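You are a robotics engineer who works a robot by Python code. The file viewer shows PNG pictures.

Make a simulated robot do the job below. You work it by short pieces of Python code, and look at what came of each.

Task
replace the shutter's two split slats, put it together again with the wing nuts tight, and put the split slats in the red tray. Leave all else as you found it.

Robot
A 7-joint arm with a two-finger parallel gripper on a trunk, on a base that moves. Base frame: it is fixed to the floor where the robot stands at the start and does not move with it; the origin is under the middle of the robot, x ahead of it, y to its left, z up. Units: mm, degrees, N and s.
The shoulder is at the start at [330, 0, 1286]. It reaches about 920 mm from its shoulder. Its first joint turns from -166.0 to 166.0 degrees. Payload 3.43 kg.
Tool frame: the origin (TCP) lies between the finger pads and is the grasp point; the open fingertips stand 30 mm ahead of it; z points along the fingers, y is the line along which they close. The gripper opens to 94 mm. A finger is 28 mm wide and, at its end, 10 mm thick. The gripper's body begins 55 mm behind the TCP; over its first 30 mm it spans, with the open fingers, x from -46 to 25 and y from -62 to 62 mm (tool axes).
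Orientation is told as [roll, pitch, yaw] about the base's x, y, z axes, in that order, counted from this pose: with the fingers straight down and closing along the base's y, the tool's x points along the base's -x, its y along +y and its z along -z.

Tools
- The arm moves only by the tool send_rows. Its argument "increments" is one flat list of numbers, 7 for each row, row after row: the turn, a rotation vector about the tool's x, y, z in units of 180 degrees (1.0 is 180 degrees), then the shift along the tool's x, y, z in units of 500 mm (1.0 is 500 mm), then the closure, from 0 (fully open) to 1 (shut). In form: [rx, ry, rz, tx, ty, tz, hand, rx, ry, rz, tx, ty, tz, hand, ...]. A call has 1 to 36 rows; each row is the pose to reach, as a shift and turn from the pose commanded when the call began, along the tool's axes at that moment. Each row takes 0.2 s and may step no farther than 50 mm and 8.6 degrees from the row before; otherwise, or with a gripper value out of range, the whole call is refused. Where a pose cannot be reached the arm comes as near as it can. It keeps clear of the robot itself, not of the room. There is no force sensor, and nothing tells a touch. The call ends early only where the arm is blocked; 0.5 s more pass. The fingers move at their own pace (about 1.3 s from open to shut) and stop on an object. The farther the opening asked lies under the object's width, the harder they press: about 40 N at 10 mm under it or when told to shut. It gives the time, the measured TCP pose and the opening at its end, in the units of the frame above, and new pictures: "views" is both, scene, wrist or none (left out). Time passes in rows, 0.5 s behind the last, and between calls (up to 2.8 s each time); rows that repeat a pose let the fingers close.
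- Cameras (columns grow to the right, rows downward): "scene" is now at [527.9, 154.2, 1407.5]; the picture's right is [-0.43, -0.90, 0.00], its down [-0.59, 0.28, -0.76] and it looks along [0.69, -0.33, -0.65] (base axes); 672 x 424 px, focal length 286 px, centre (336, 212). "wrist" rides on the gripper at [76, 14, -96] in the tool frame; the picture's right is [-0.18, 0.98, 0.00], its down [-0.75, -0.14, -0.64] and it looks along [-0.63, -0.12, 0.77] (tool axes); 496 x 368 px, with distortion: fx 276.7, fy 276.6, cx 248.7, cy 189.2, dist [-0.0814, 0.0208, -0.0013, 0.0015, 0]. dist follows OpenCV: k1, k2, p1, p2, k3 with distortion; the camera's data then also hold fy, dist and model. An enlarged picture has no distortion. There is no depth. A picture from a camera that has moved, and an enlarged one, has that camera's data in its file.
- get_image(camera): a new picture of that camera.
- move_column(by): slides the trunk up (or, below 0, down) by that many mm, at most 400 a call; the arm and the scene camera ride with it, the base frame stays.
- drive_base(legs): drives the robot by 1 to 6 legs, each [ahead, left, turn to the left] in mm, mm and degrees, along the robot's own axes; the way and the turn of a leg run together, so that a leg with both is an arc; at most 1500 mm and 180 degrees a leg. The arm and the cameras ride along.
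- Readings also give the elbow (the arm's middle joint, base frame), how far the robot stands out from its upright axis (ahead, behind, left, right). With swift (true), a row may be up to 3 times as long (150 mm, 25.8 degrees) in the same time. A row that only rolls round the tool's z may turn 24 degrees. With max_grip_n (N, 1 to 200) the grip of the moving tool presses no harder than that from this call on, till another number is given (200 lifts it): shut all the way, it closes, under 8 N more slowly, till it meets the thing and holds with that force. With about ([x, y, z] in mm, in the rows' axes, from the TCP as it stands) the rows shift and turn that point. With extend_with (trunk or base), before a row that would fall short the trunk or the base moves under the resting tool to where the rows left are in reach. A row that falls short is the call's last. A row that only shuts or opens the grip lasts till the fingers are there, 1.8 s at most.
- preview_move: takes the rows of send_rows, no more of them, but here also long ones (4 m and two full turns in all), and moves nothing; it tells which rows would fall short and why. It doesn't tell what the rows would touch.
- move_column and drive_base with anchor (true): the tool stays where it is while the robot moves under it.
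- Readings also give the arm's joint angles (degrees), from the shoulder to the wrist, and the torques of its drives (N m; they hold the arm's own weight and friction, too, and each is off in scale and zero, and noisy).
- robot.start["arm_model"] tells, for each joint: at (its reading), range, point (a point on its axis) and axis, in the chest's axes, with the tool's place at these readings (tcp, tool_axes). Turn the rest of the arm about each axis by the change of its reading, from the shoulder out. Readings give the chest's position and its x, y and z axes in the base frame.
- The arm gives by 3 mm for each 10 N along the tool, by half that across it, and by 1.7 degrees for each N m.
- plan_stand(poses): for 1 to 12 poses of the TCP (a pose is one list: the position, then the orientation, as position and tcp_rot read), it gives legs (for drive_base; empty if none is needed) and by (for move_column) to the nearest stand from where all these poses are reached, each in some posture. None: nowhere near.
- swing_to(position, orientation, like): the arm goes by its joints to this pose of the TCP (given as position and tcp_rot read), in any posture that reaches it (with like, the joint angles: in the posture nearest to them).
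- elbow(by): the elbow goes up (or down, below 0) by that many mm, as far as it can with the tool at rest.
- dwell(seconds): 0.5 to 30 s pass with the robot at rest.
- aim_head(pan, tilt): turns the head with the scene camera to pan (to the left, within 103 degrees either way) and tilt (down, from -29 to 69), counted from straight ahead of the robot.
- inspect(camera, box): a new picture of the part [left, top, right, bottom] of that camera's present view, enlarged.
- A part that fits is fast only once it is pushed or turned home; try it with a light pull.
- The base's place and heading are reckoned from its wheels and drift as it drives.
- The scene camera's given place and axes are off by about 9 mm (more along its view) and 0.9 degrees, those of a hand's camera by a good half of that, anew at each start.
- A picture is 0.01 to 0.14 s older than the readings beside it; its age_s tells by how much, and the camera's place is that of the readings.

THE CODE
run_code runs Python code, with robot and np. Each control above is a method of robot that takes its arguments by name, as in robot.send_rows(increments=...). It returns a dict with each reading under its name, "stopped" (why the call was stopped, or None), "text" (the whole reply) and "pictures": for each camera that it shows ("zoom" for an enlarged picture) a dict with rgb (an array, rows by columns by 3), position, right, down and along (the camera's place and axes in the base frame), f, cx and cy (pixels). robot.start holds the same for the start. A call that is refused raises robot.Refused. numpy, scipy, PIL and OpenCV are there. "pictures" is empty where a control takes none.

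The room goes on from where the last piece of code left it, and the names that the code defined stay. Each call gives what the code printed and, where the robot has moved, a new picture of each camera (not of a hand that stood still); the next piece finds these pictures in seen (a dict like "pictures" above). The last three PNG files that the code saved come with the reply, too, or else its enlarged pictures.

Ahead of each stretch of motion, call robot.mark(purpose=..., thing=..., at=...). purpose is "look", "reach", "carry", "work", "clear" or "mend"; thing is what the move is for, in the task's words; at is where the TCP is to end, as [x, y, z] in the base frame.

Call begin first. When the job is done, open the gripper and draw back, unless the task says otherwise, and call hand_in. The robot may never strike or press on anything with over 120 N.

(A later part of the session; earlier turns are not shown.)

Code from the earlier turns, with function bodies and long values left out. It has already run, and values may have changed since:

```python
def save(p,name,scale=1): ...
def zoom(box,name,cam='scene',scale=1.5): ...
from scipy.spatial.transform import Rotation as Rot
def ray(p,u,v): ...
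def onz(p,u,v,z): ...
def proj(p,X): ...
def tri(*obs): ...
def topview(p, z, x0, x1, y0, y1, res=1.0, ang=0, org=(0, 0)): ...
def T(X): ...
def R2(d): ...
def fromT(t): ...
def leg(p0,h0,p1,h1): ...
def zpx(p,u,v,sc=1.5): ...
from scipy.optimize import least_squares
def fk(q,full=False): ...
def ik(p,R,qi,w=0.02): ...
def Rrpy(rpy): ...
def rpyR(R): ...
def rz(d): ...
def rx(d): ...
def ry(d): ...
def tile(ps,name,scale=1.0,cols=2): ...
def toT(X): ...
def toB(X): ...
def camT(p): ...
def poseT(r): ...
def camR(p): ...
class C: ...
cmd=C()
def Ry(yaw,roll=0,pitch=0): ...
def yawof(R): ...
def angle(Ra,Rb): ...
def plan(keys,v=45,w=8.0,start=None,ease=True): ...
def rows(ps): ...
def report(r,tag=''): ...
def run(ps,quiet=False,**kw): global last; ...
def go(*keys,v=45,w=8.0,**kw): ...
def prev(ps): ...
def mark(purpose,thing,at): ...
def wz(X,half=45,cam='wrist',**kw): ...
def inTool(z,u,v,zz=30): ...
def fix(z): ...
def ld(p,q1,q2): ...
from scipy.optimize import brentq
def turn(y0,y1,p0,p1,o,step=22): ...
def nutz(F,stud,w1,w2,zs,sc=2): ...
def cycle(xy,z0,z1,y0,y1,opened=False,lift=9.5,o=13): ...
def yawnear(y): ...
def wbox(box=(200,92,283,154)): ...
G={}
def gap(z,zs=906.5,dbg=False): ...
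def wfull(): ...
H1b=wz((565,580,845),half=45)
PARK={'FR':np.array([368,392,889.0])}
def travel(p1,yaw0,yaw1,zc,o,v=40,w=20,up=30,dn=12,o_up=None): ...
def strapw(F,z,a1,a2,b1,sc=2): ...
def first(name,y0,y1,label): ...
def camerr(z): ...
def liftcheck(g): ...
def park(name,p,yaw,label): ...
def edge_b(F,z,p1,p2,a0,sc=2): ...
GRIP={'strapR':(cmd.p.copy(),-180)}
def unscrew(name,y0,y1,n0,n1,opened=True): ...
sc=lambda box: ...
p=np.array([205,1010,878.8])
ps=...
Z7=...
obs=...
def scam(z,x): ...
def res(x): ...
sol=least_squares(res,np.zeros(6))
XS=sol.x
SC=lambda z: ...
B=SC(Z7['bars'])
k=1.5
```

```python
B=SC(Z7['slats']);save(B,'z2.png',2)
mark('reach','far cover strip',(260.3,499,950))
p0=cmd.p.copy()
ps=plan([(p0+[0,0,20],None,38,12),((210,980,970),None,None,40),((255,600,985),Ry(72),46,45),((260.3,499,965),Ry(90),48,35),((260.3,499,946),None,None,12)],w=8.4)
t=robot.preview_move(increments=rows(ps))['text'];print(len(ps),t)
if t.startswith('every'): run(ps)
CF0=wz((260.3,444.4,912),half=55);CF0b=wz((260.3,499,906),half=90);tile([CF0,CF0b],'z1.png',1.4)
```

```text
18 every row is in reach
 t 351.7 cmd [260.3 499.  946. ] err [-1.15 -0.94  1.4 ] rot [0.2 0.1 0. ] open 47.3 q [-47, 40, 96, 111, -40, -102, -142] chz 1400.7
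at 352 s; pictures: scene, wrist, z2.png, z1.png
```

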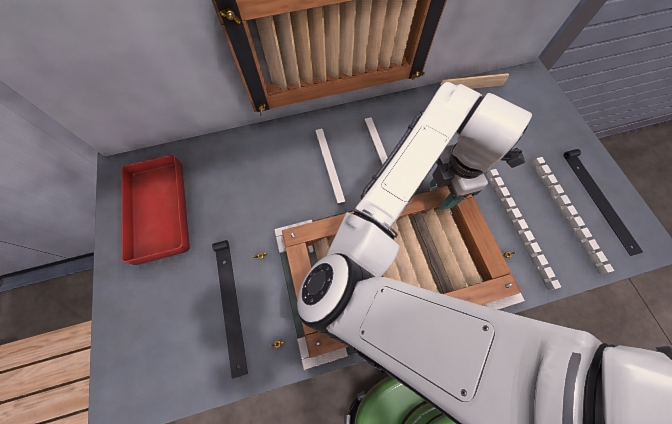

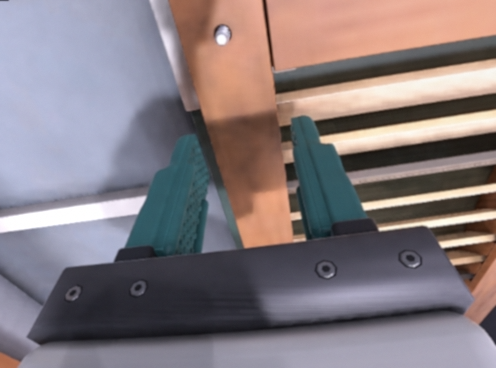

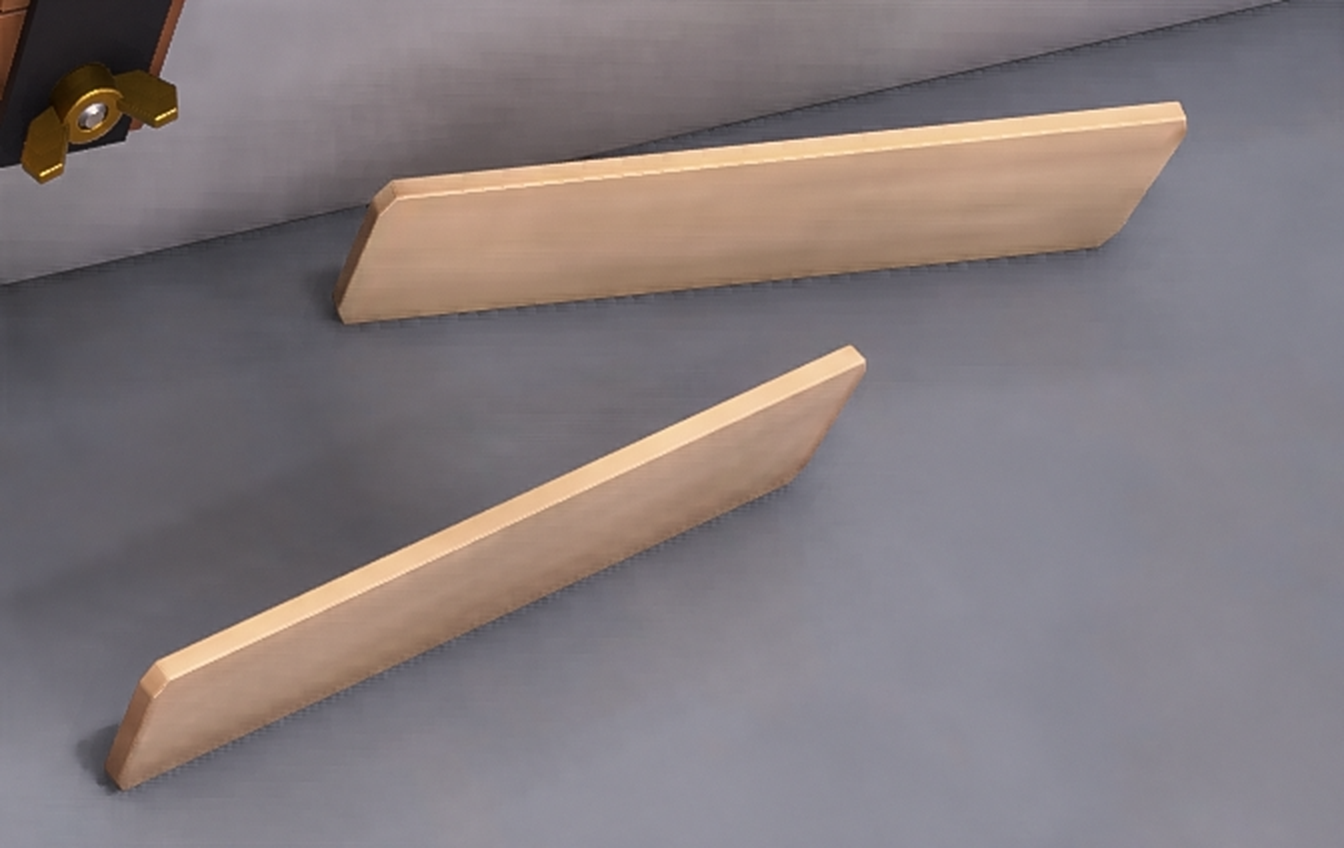

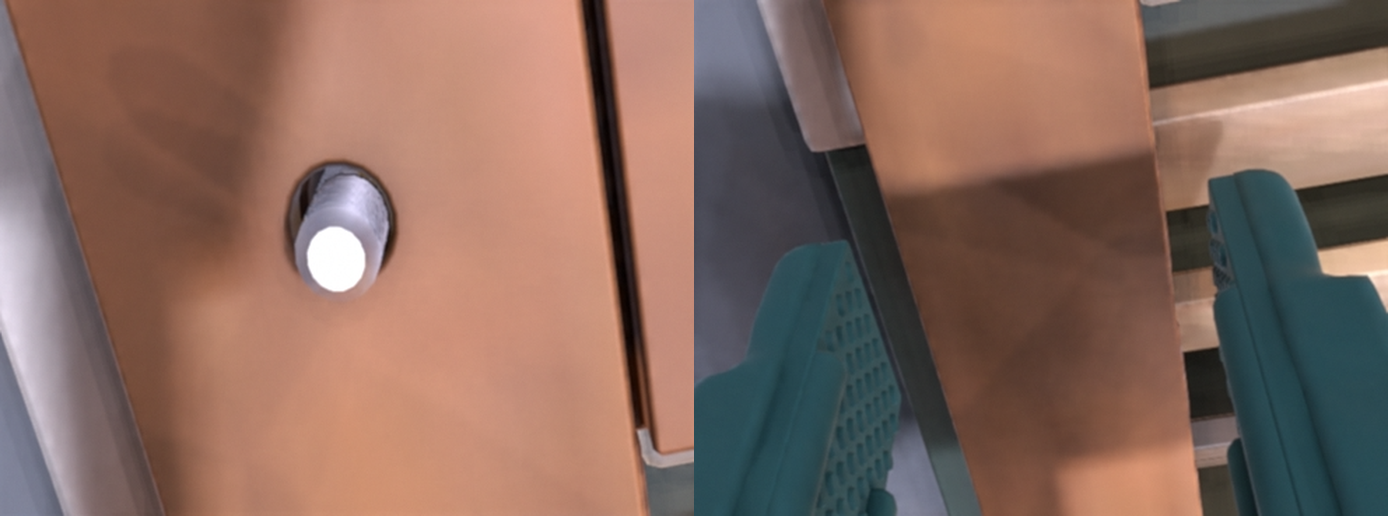

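```python
k=1.4;F=fix(CF0)
print('stud',onz(F,336/k,259/k,918.1),'hole',onz(F,287/k,226/k,905.8),onz(F,396/k,220/k,905.8))
print(onz(F,8/k,0,905.8),onz(F,162/k,516/k,905.8),onz(F,582/k,0,905.8),onz(F,647/k,516/k,905.8))
F=fix(G[12]);E=onz(F,340/k,78/k,905.8);print('cap end',E,'thick',905.8-brentq(lambda z:onz(F,340/k,38/k,z)[1]-E[1],880,910))
p=np.array([260.0,499,931.5]);mark('reach','far cover strip',p)
run([(p+[0,0,6],cmd.R,47),(p,cmd.R,47),(p,cmd.R,26)])
GRIP['capF']=(p.copy(),90)
CF1=wz((260.3,444.4,912),half=55);CF1s=sc((265,200,377,271))
assert 37<last['opening']<42
mark('carry','far cover strip',(440,519,894))
r=go((cmd.p+[0,0,8],None,None),v=3)
CF2=wz((260.3,444.4,916),half=55);CF2s=sc((265,200,377,271))
tile([CF1,CF2,CF1s,CF2s],'z1.png',1.2)
```

```text
stud [260.52 444.48 918.1 ] hole [265.07 443.85 905.8 ] [257.08 444.96 905.8 ]
[280.18 427.15 905.8 ] [280.74 462.22 905.8 ] [241.59 434.41 905.8 ] [241.66 469.58 905.8 ]
cap end [260.1  423.76 905.8 ] thick 7.43456980646431
 t 353.1 cmd [260.  499.  931.5] err [-0.2  -2.57  2.4 ] rot [0.1 0.2 0. ] open 38.9 q [-48, 39, 97, 109, -39, -100, -141] chz 1400.7 
 t 354.2 cmd [260.  499.  939.5] err [-0.01 -1.83  1.3 ] rot [-0.1  0.2 -0.1] open 38.8 q [-48, 39, 96, 110, -40, -101, -141] chz 1400.7
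at 354 s; pictures: scene, wrist, z1.png
```

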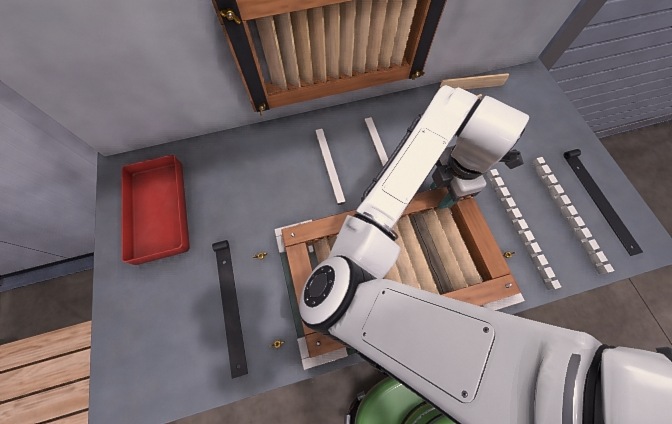

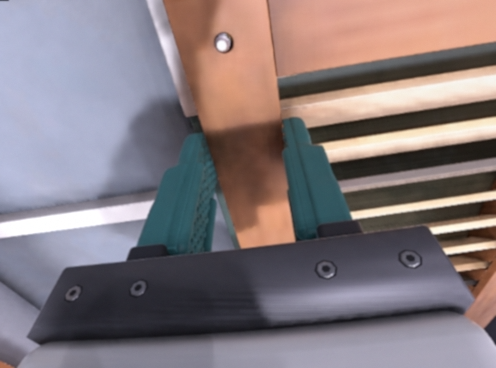

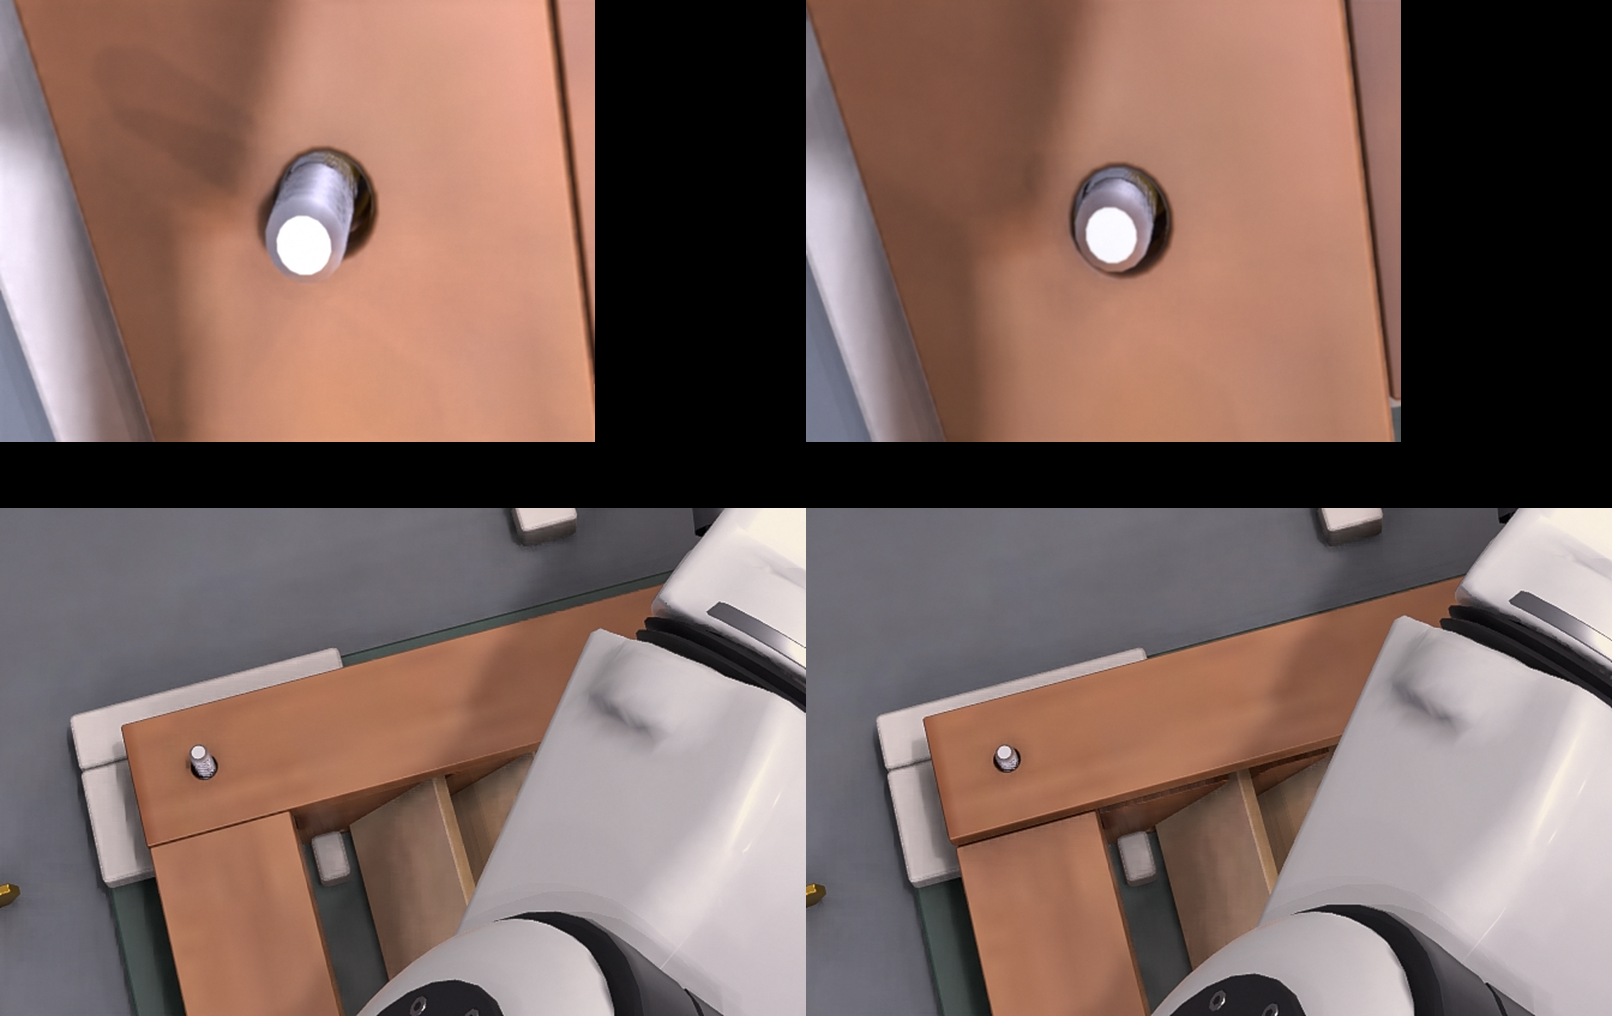

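```python
r=go((cmd.p+[0,0,16],None,None),v=5)
CF3=wz((260.3,444.4,926),half=55);CF3s=sc((265,200,377,271))
print(inTool(CF1,322/1.2,205/1.2,25.7),inTool(CF2,(1121-806)/1.2,220/1.2,25.7))
tile([CF3,CF3s],'z1.png',1.4)
```

```text
t 355.8 cmd [260.  499.  955.5] err [-0.95 -0.74  1.6 ] rot [-0.2  0.2 -0.1] open 38.8 q [-47, 40, 95, 112, -41, -104, -142] chz 1400.7 
[53.61  0.38 25.7 ] [53.63  0.66 25.7 ]
at 356 s; pictures: scene, wrist, z1.png
```

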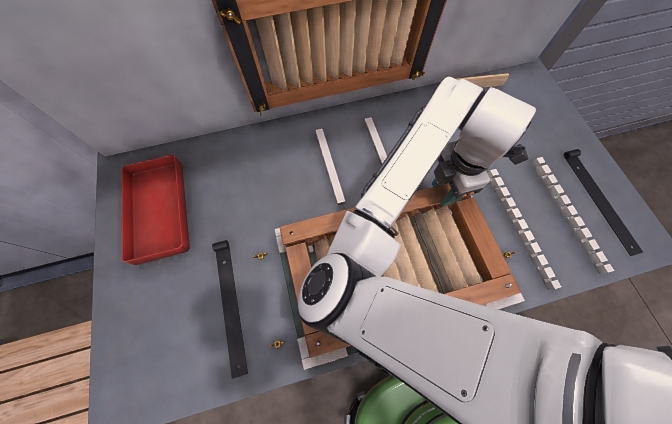

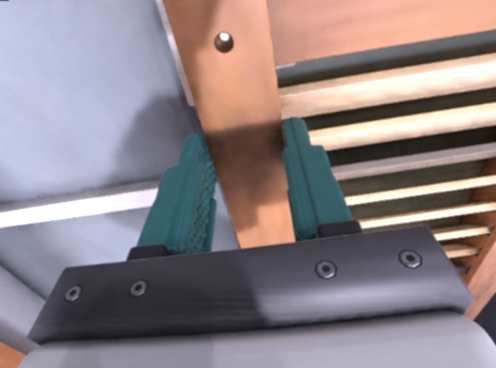

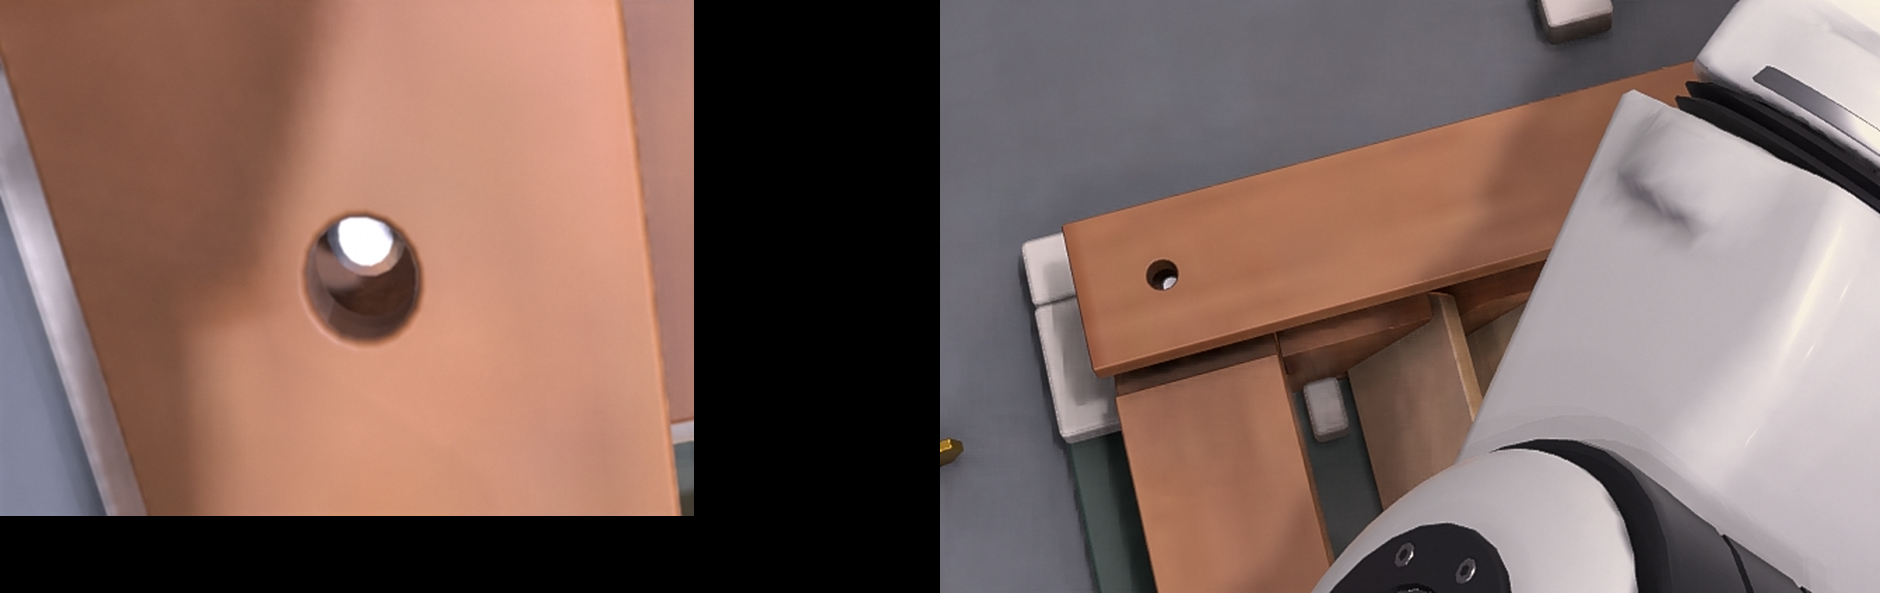

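```python
p=np.array([440,519,895.0]);mark('carry','far cover strip',p)
ps=plan([((262,499,964),None,None,10),((330,507,962),None,None,30),((425,517,935),None,None,30),((440,519,910),None,None,22),(p,None,None,5)])
t=robot.preview_move(increments=rows(ps))['text'];print(len(ps),t)
if t.startswith('every'): run(ps)
CF4=wz((440,465,870),half=55);CF4b=wz((440,575,862),half=70);print(camerr(CF4),last['joint torques'])
CF4s=sc((260,130,372,201))
tile([CF4,CF4b,CF4s],'z1.png',1.2)
```

```text
12 every row is in reach
 t 358.5 cmd [440. 519. 895.] err [-1.02 -0.38  4.6 ] rot [0.5 0.  0.1] open 38.8 q [-23, 47, 75, 68, -45, -86, -122] chz 1401.3 
[-0.94 -0.92  4.24] [1.3, 14.97, -4.91, 4.29, -0.37, 0.39, 0.48]
at 359 s; pictures: scene, wrist, z1.png
```

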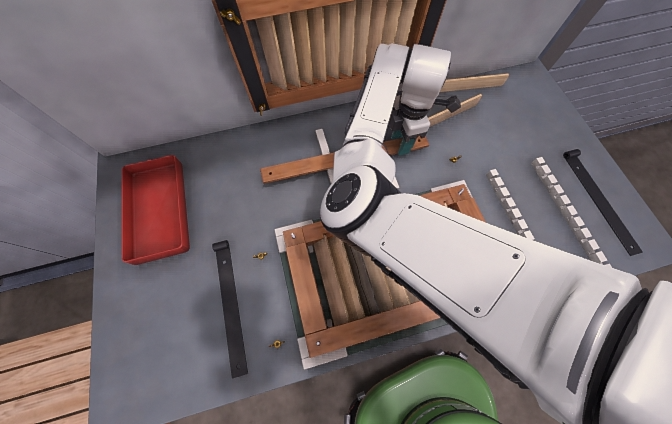

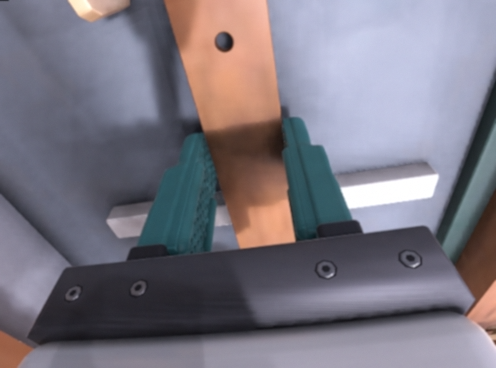

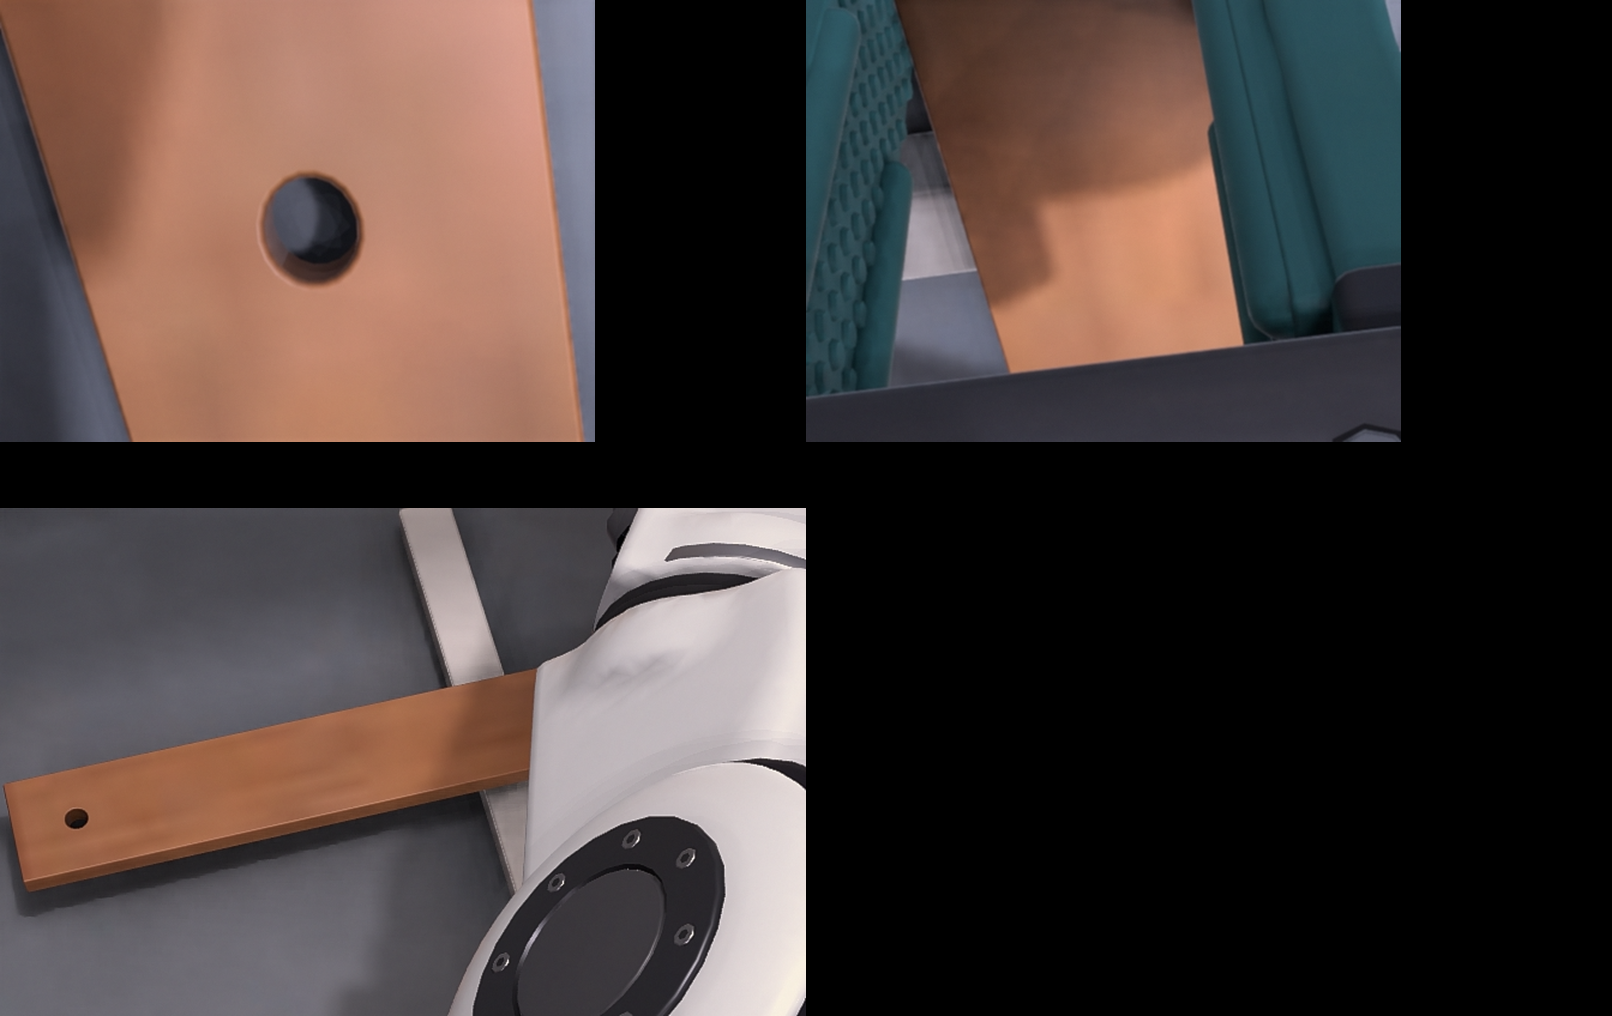

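```python
p=np.array([440,519,898.3]);PARK['capF']=p;mark('clear','far cover strip',p+[0,0,40])
run([(p,cmd.R,26),(p,cmd.R,47)])
CF5=wz((440,465,870),half=55)
mark('reach','near cover strip',(40,499,946))
ps=travel((40,499,946),90,-270,970,48,v=35,w=20)
t=robot.preview_move(increments=rows(ps))['text'];print(len(ps),t)
ps2=travel((40,499,946),90,90,970,48,v=40,w=20)
t=robot.preview_move(increments=rows(ps2))['text'];print(len(ps2),t)
ps3=travel((40,499,946),90,-90,970,48,v=40,w=20)
t=robot.preview_move(increments=rows(ps3))['text'];print(len(ps3),t)
save(CF5,'z1.png')
```

```text
t 359.4 cmd [440.  519.  898.3] err [-0.56 -0.1   0.8 ] rot [-0.1  0.1 -0. ] open 46.7 q [-23, 47, 74, 68, -45, -86, -122] chz 1401.1 
26 would fall short: row 14, 15, 16, 17, 18, 19, 20, 21 (row 14: joint 6, 7 at its end (1 is at the shoulder); short by 10.0 mm and 129.0 degrees; another posture of the arm reaches the last pose; with extend_with the robot looks for a place from which the rows are in reach)
19 every row is in reach
19 every row is in reach
at 359 s; pictures: scene, wrist, z1.png
```

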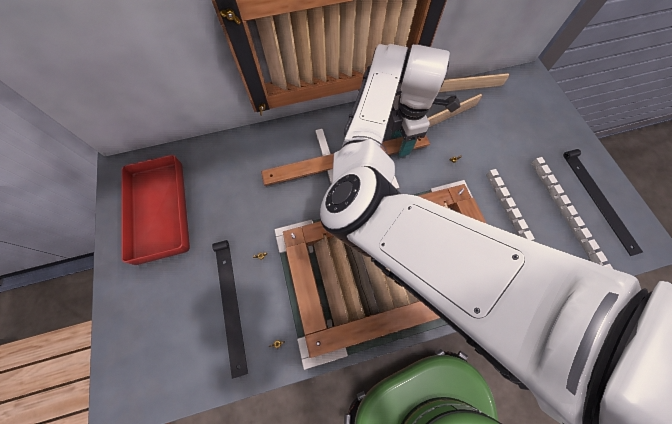

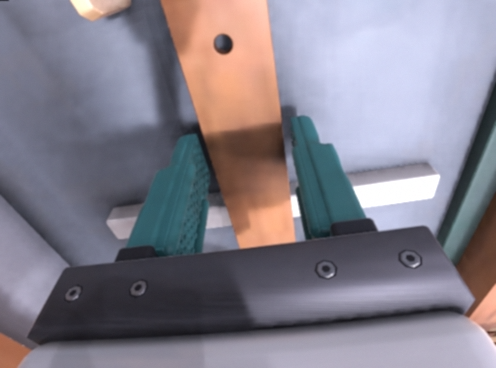

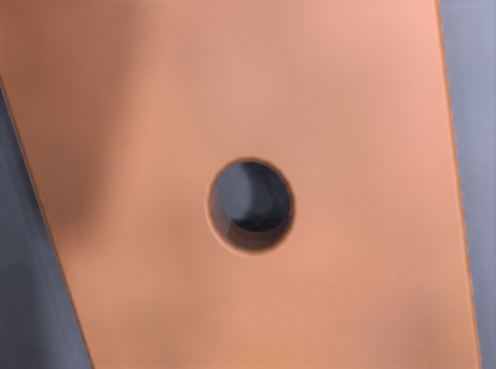

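```python
mark('reach','near cover strip',(40.2,785.5,946))
ps=travel((40.2,785.5,946),90,-90,970,48,v=42,w=15)
t=robot.preview_move(increments=rows(ps))['text'];print(len(ps),t)
if t.startswith('every'): run(ps,swift=True)
CN0=wz((40.2,840.1,912),half=55);CN0b=wz((40.2,785,906),half=90);tile([CN0,CN0b],'z1.png',1.4)
Z8={n:sc(box) for n,box in dict(FL=[265,200,377,271],FM=[335,185,447,256],FR=[405,160,517,231]).items()}
tile([Z8['FL'],Z8['FM'],Z8['FR']],'z2.png',1.2)
```

```text
20 every row is in reach
 t 364.0 cmd [ 40.2 785.5 946. ] err [-1.52 -1.83  1.8 ] rot [-0.   0.1  0.1] open 47.9 q [-96, 88, 140, 129, -52, -56, 52] chz 1401.3
at 364 s; pictures: scene, wrist, z1.png, z2.png
```

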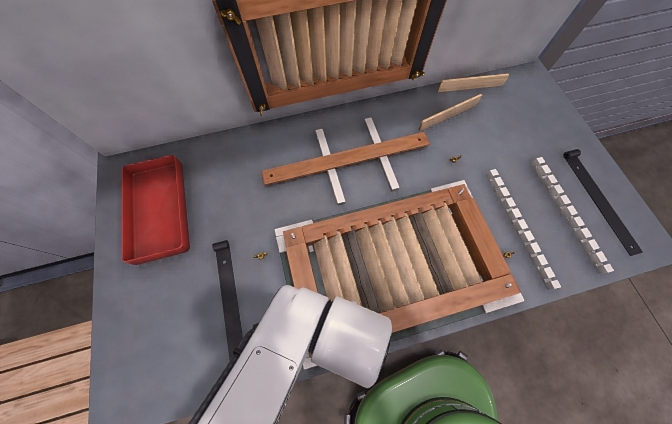

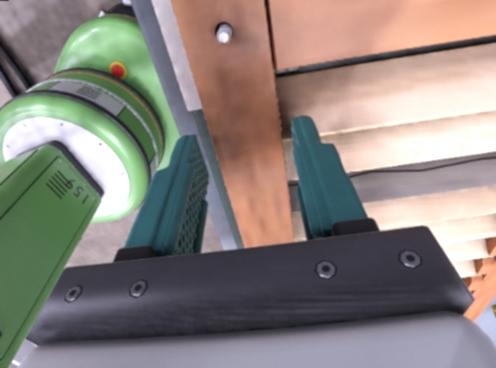

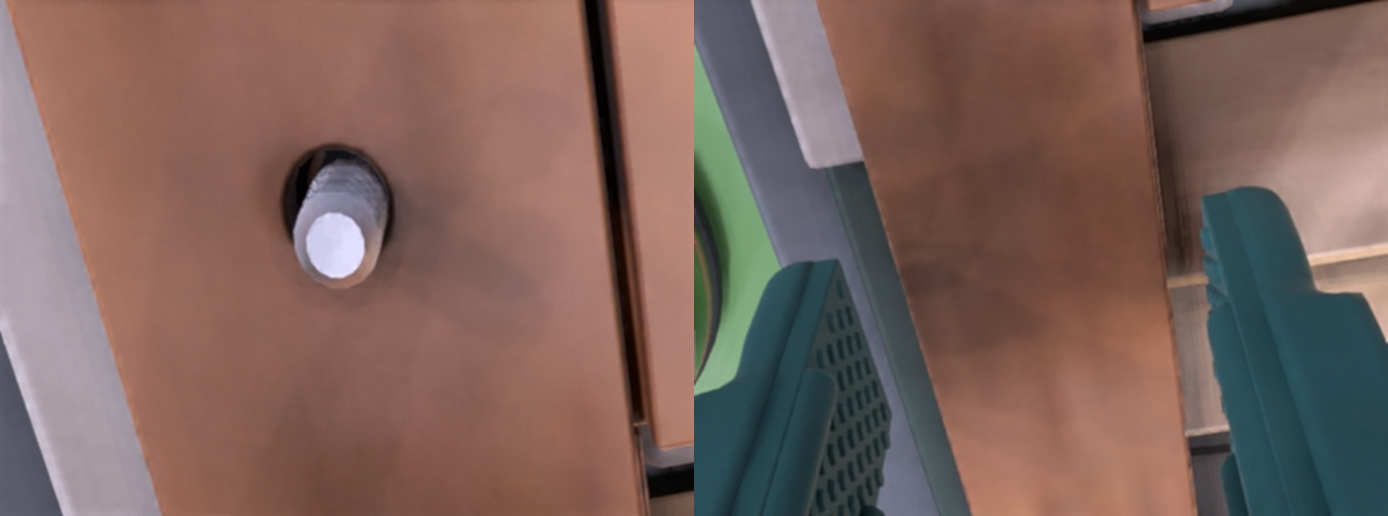

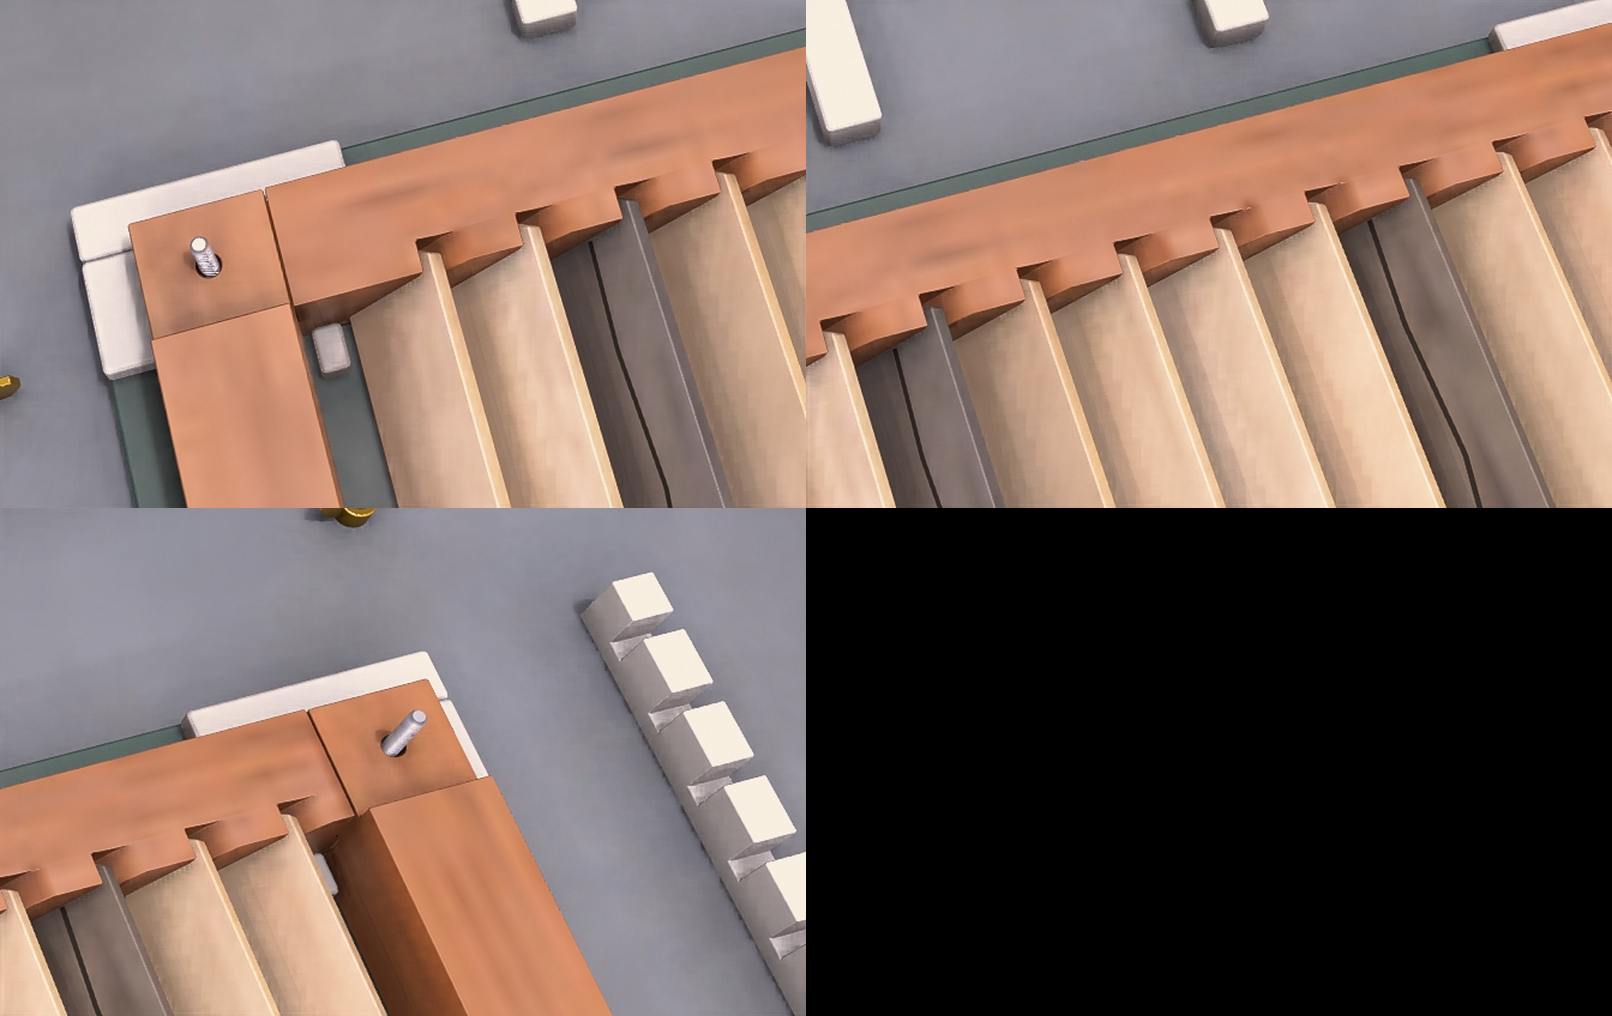

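```python
k=1.4;F=fix(CN0)
print('stud',onz(F,335/k,245/k,917.5),'hole',onz(F,283/k,206/k,905.2),onz(F,395/k,204/k,905.2))
E=[onz(F,8/k,0,905.2),onz(F,162/k,516/k,905.2),onz(F,582/k,0,905.2),onz(F,646/k,516/k,905.2)];print(E)
ac=(E[1][0]+E[3][0])/2
p=np.array([ac,785.5,930.8]);mark('reach','near cover strip',p)
run([(p+[0,0,6],cmd.R,47),(p,cmd.R,47),(p,cmd.R,26)])
GRIP['capN']=(p.copy(),-90)
CN1=wz((40.2,840.1,912),half=55);CN1s=sc((440,250,552,321))
assert 37<last['opening']<42
mark('carry','near cover strip',(362,805,898))
r=go((cmd.p+[0,0,24],None,None),v=4)
CN3=wz((40.2,840.1,926),half=55);CN3s=sc((440,250,552,321))
tile([CN1,CN3,CN1s,CN3s],'z1.png',1.2)
```

```text
stud [ 40.88 840.59 917.5 ] hole [ 36.31 841.7  905.2 ] [ 44.43 840.3  905.2 ]
[array([ 21.01, 857.18, 905.2 ]), array([ 20.61, 821.91, 905.2 ]), array([ 59.77, 849.89, 905.2 ]), array([ 59.78, 814.54, 905.2 ])]
 t 365.3 cmd [ 40.19 785.5  930.8 ] err [-0.46 -1.76  1.5 ] rot [-0.1  0.1  0.1] open 38.9 q [-96, 86, 141, 127, -50, -55, 52] chz 1401.3 
 t 367.0 cmd [ 40.19 785.5  954.8 ] err [-0.42 -2.04  0.7 ] rot [ 0.  0. -0.] open 38.9 q [-96, 89, 139, 130, -52, -56, 52] chz 1401.3
at 367 s; pictures: scene, wrist, z1.png
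```

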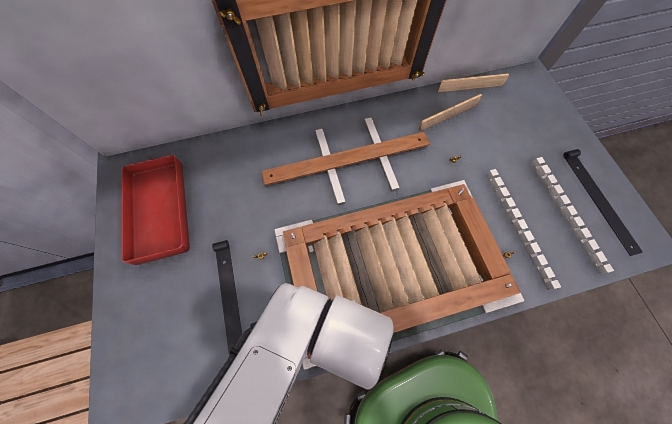

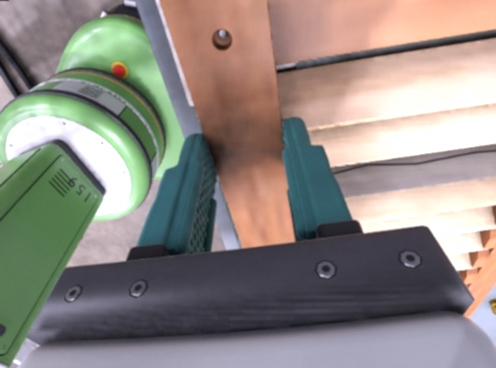

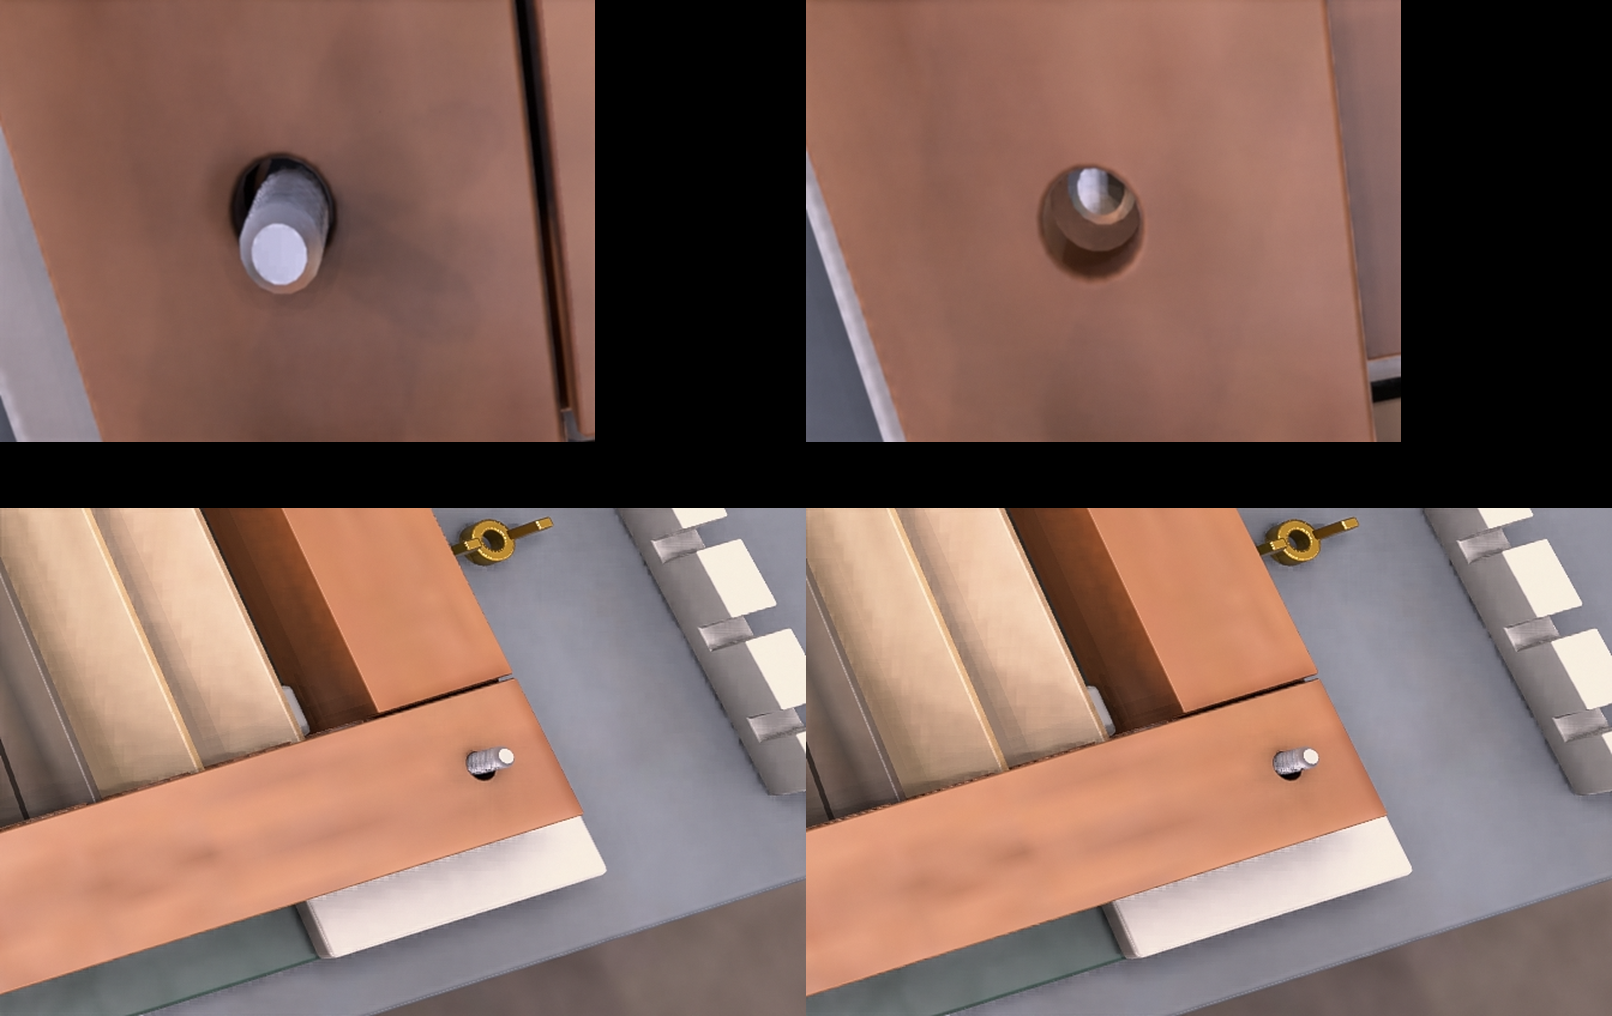

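```python
p=GRIP['capN'][0];mark('mend','near cover strip',p)
r=go((p+[0,0,14],None,None),v=4)
M1=wz((40.2,840.1,918),half=55)
tile([CN3,M1],'z1.png',1.2)
```

```text
t 368.1 cmd [ 40.19 785.5  944.8 ] err [-1.56 -1.55  0.9 ] rot [-0.4  0.1  0.1] open 38.9 q [-96, 88, 140, 129, -52, -55, 53] chz 1401.3
at 368 s; pictures: scene, wrist, z1.png
```

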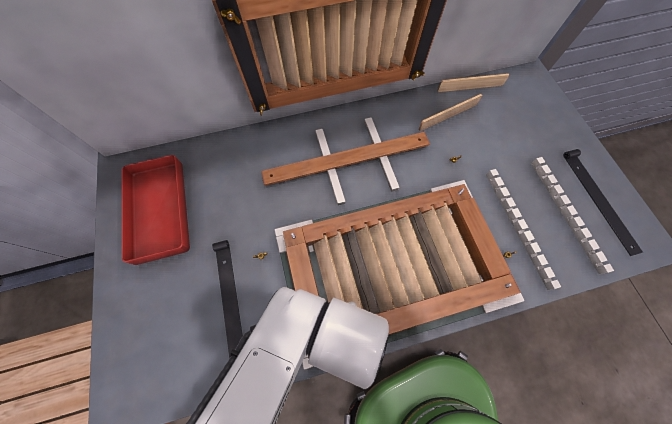

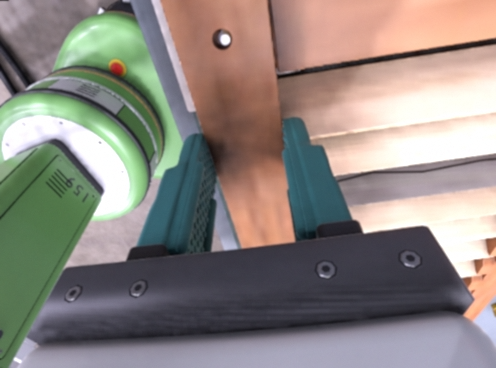

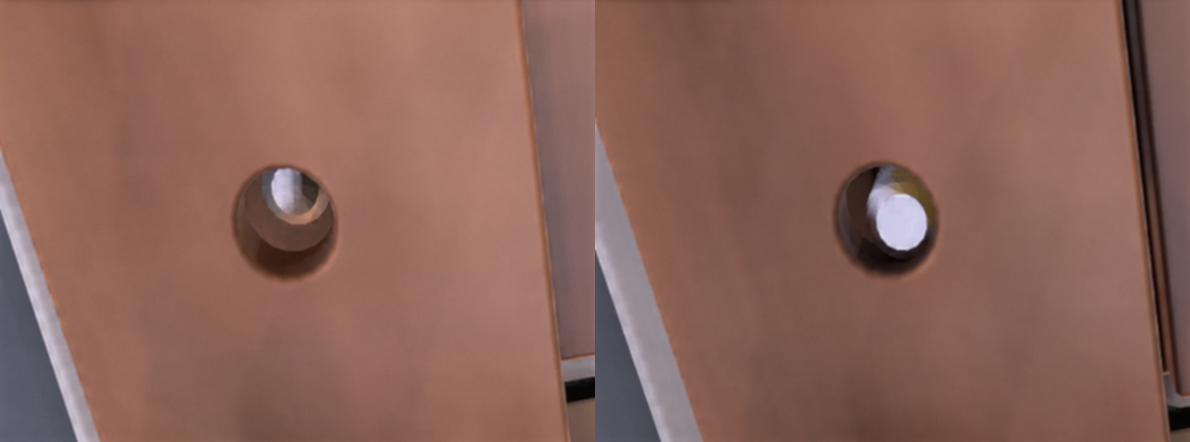

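```python
p=GRIP['capN'][0]
run(plan([(p+[0,0,0.3],None,None)],v=5)+[(p+[0,0,0.3],cmd.R,47)])
p2=np.array([40.2,650,930.3]);mark('mend','near cover strip',p2)
ps=plan([(p+[0,-5,10],None,None,10),(p2+[0,8,10],None,None,35),(p2,None,None,6)])
t=robot.preview_move(increments=rows(ps))['text'];print(len(ps),t)
if t.startswith('every'): run(ps)
CN4=wz((40.2,650,906),half=110);save(CN4,'z1.png',1.6)
```

```text
t 369.6 cmd [ 40.19 785.5  931.1 ] err [-0.94 -1.89  0.  ] rot [ 0.   0.1 -0. ] open 47.1 q [-95, 86, 141, 127, -50, -55, 52] chz 1401.3 
8 every row is in reach
 t 371.6 cmd [ 40.2 650.  930.3] err [-1.82 -0.19  1.1 ] rot [0.1 0.1 0. ] open 47.1 q [-90, 67, 142, 138, -35, -79, 34] chz 1400.6
at 372 s; pictures: scene, wrist, z1.png
```

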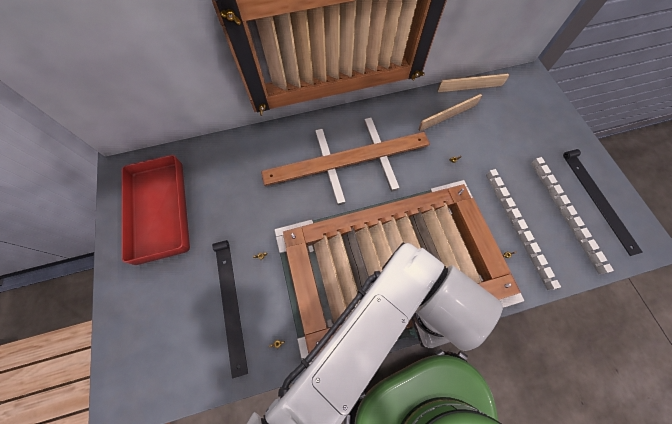

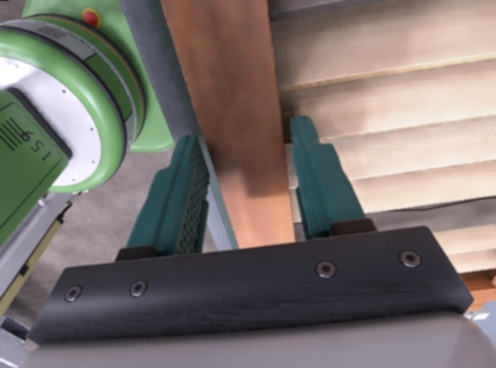

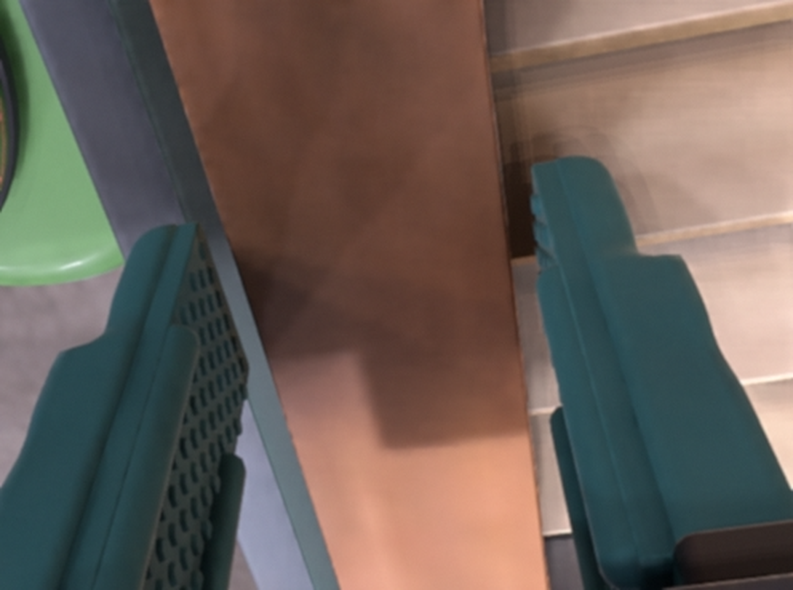

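```python
p=cmd.p.copy();GRIP['capN']=(p.copy(),-90)
run([(p,cmd.R,26)])
bNL=(275,308,387,379);bNR=(450,250,562,321)
CN5=[sc(bNL),sc(bNR)];CN5w=wz((40.2,690,906),half=110)
mark('carry','near cover strip',(362,670,897))
r=go((cmd.p+[0,0,7],None,None),v=3)
CN6=[sc(bNL),sc(bNR)]
tile(CN5+CN6,'z1.png',1.1)
```

```text
t 372.6 cmd [ 40.2 650.  930.3] err [-1.76 -0.11  0.7 ] rot [0.1 0.1 0. ] open 39.0 q [-90, 67, 142, 138, -35, -79, 34] chz 1400.6 
 t 373.7 cmd [ 40.2 650.  937.3] err [-1.39 -2.27  2.1 ] rot [0.1 0.1 0. ] open 39.0 q [-90, 68, 141, 140, -36, -80, 33] chz 1400.6
at 374 s; pictures: scene, wrist, z1.png
```

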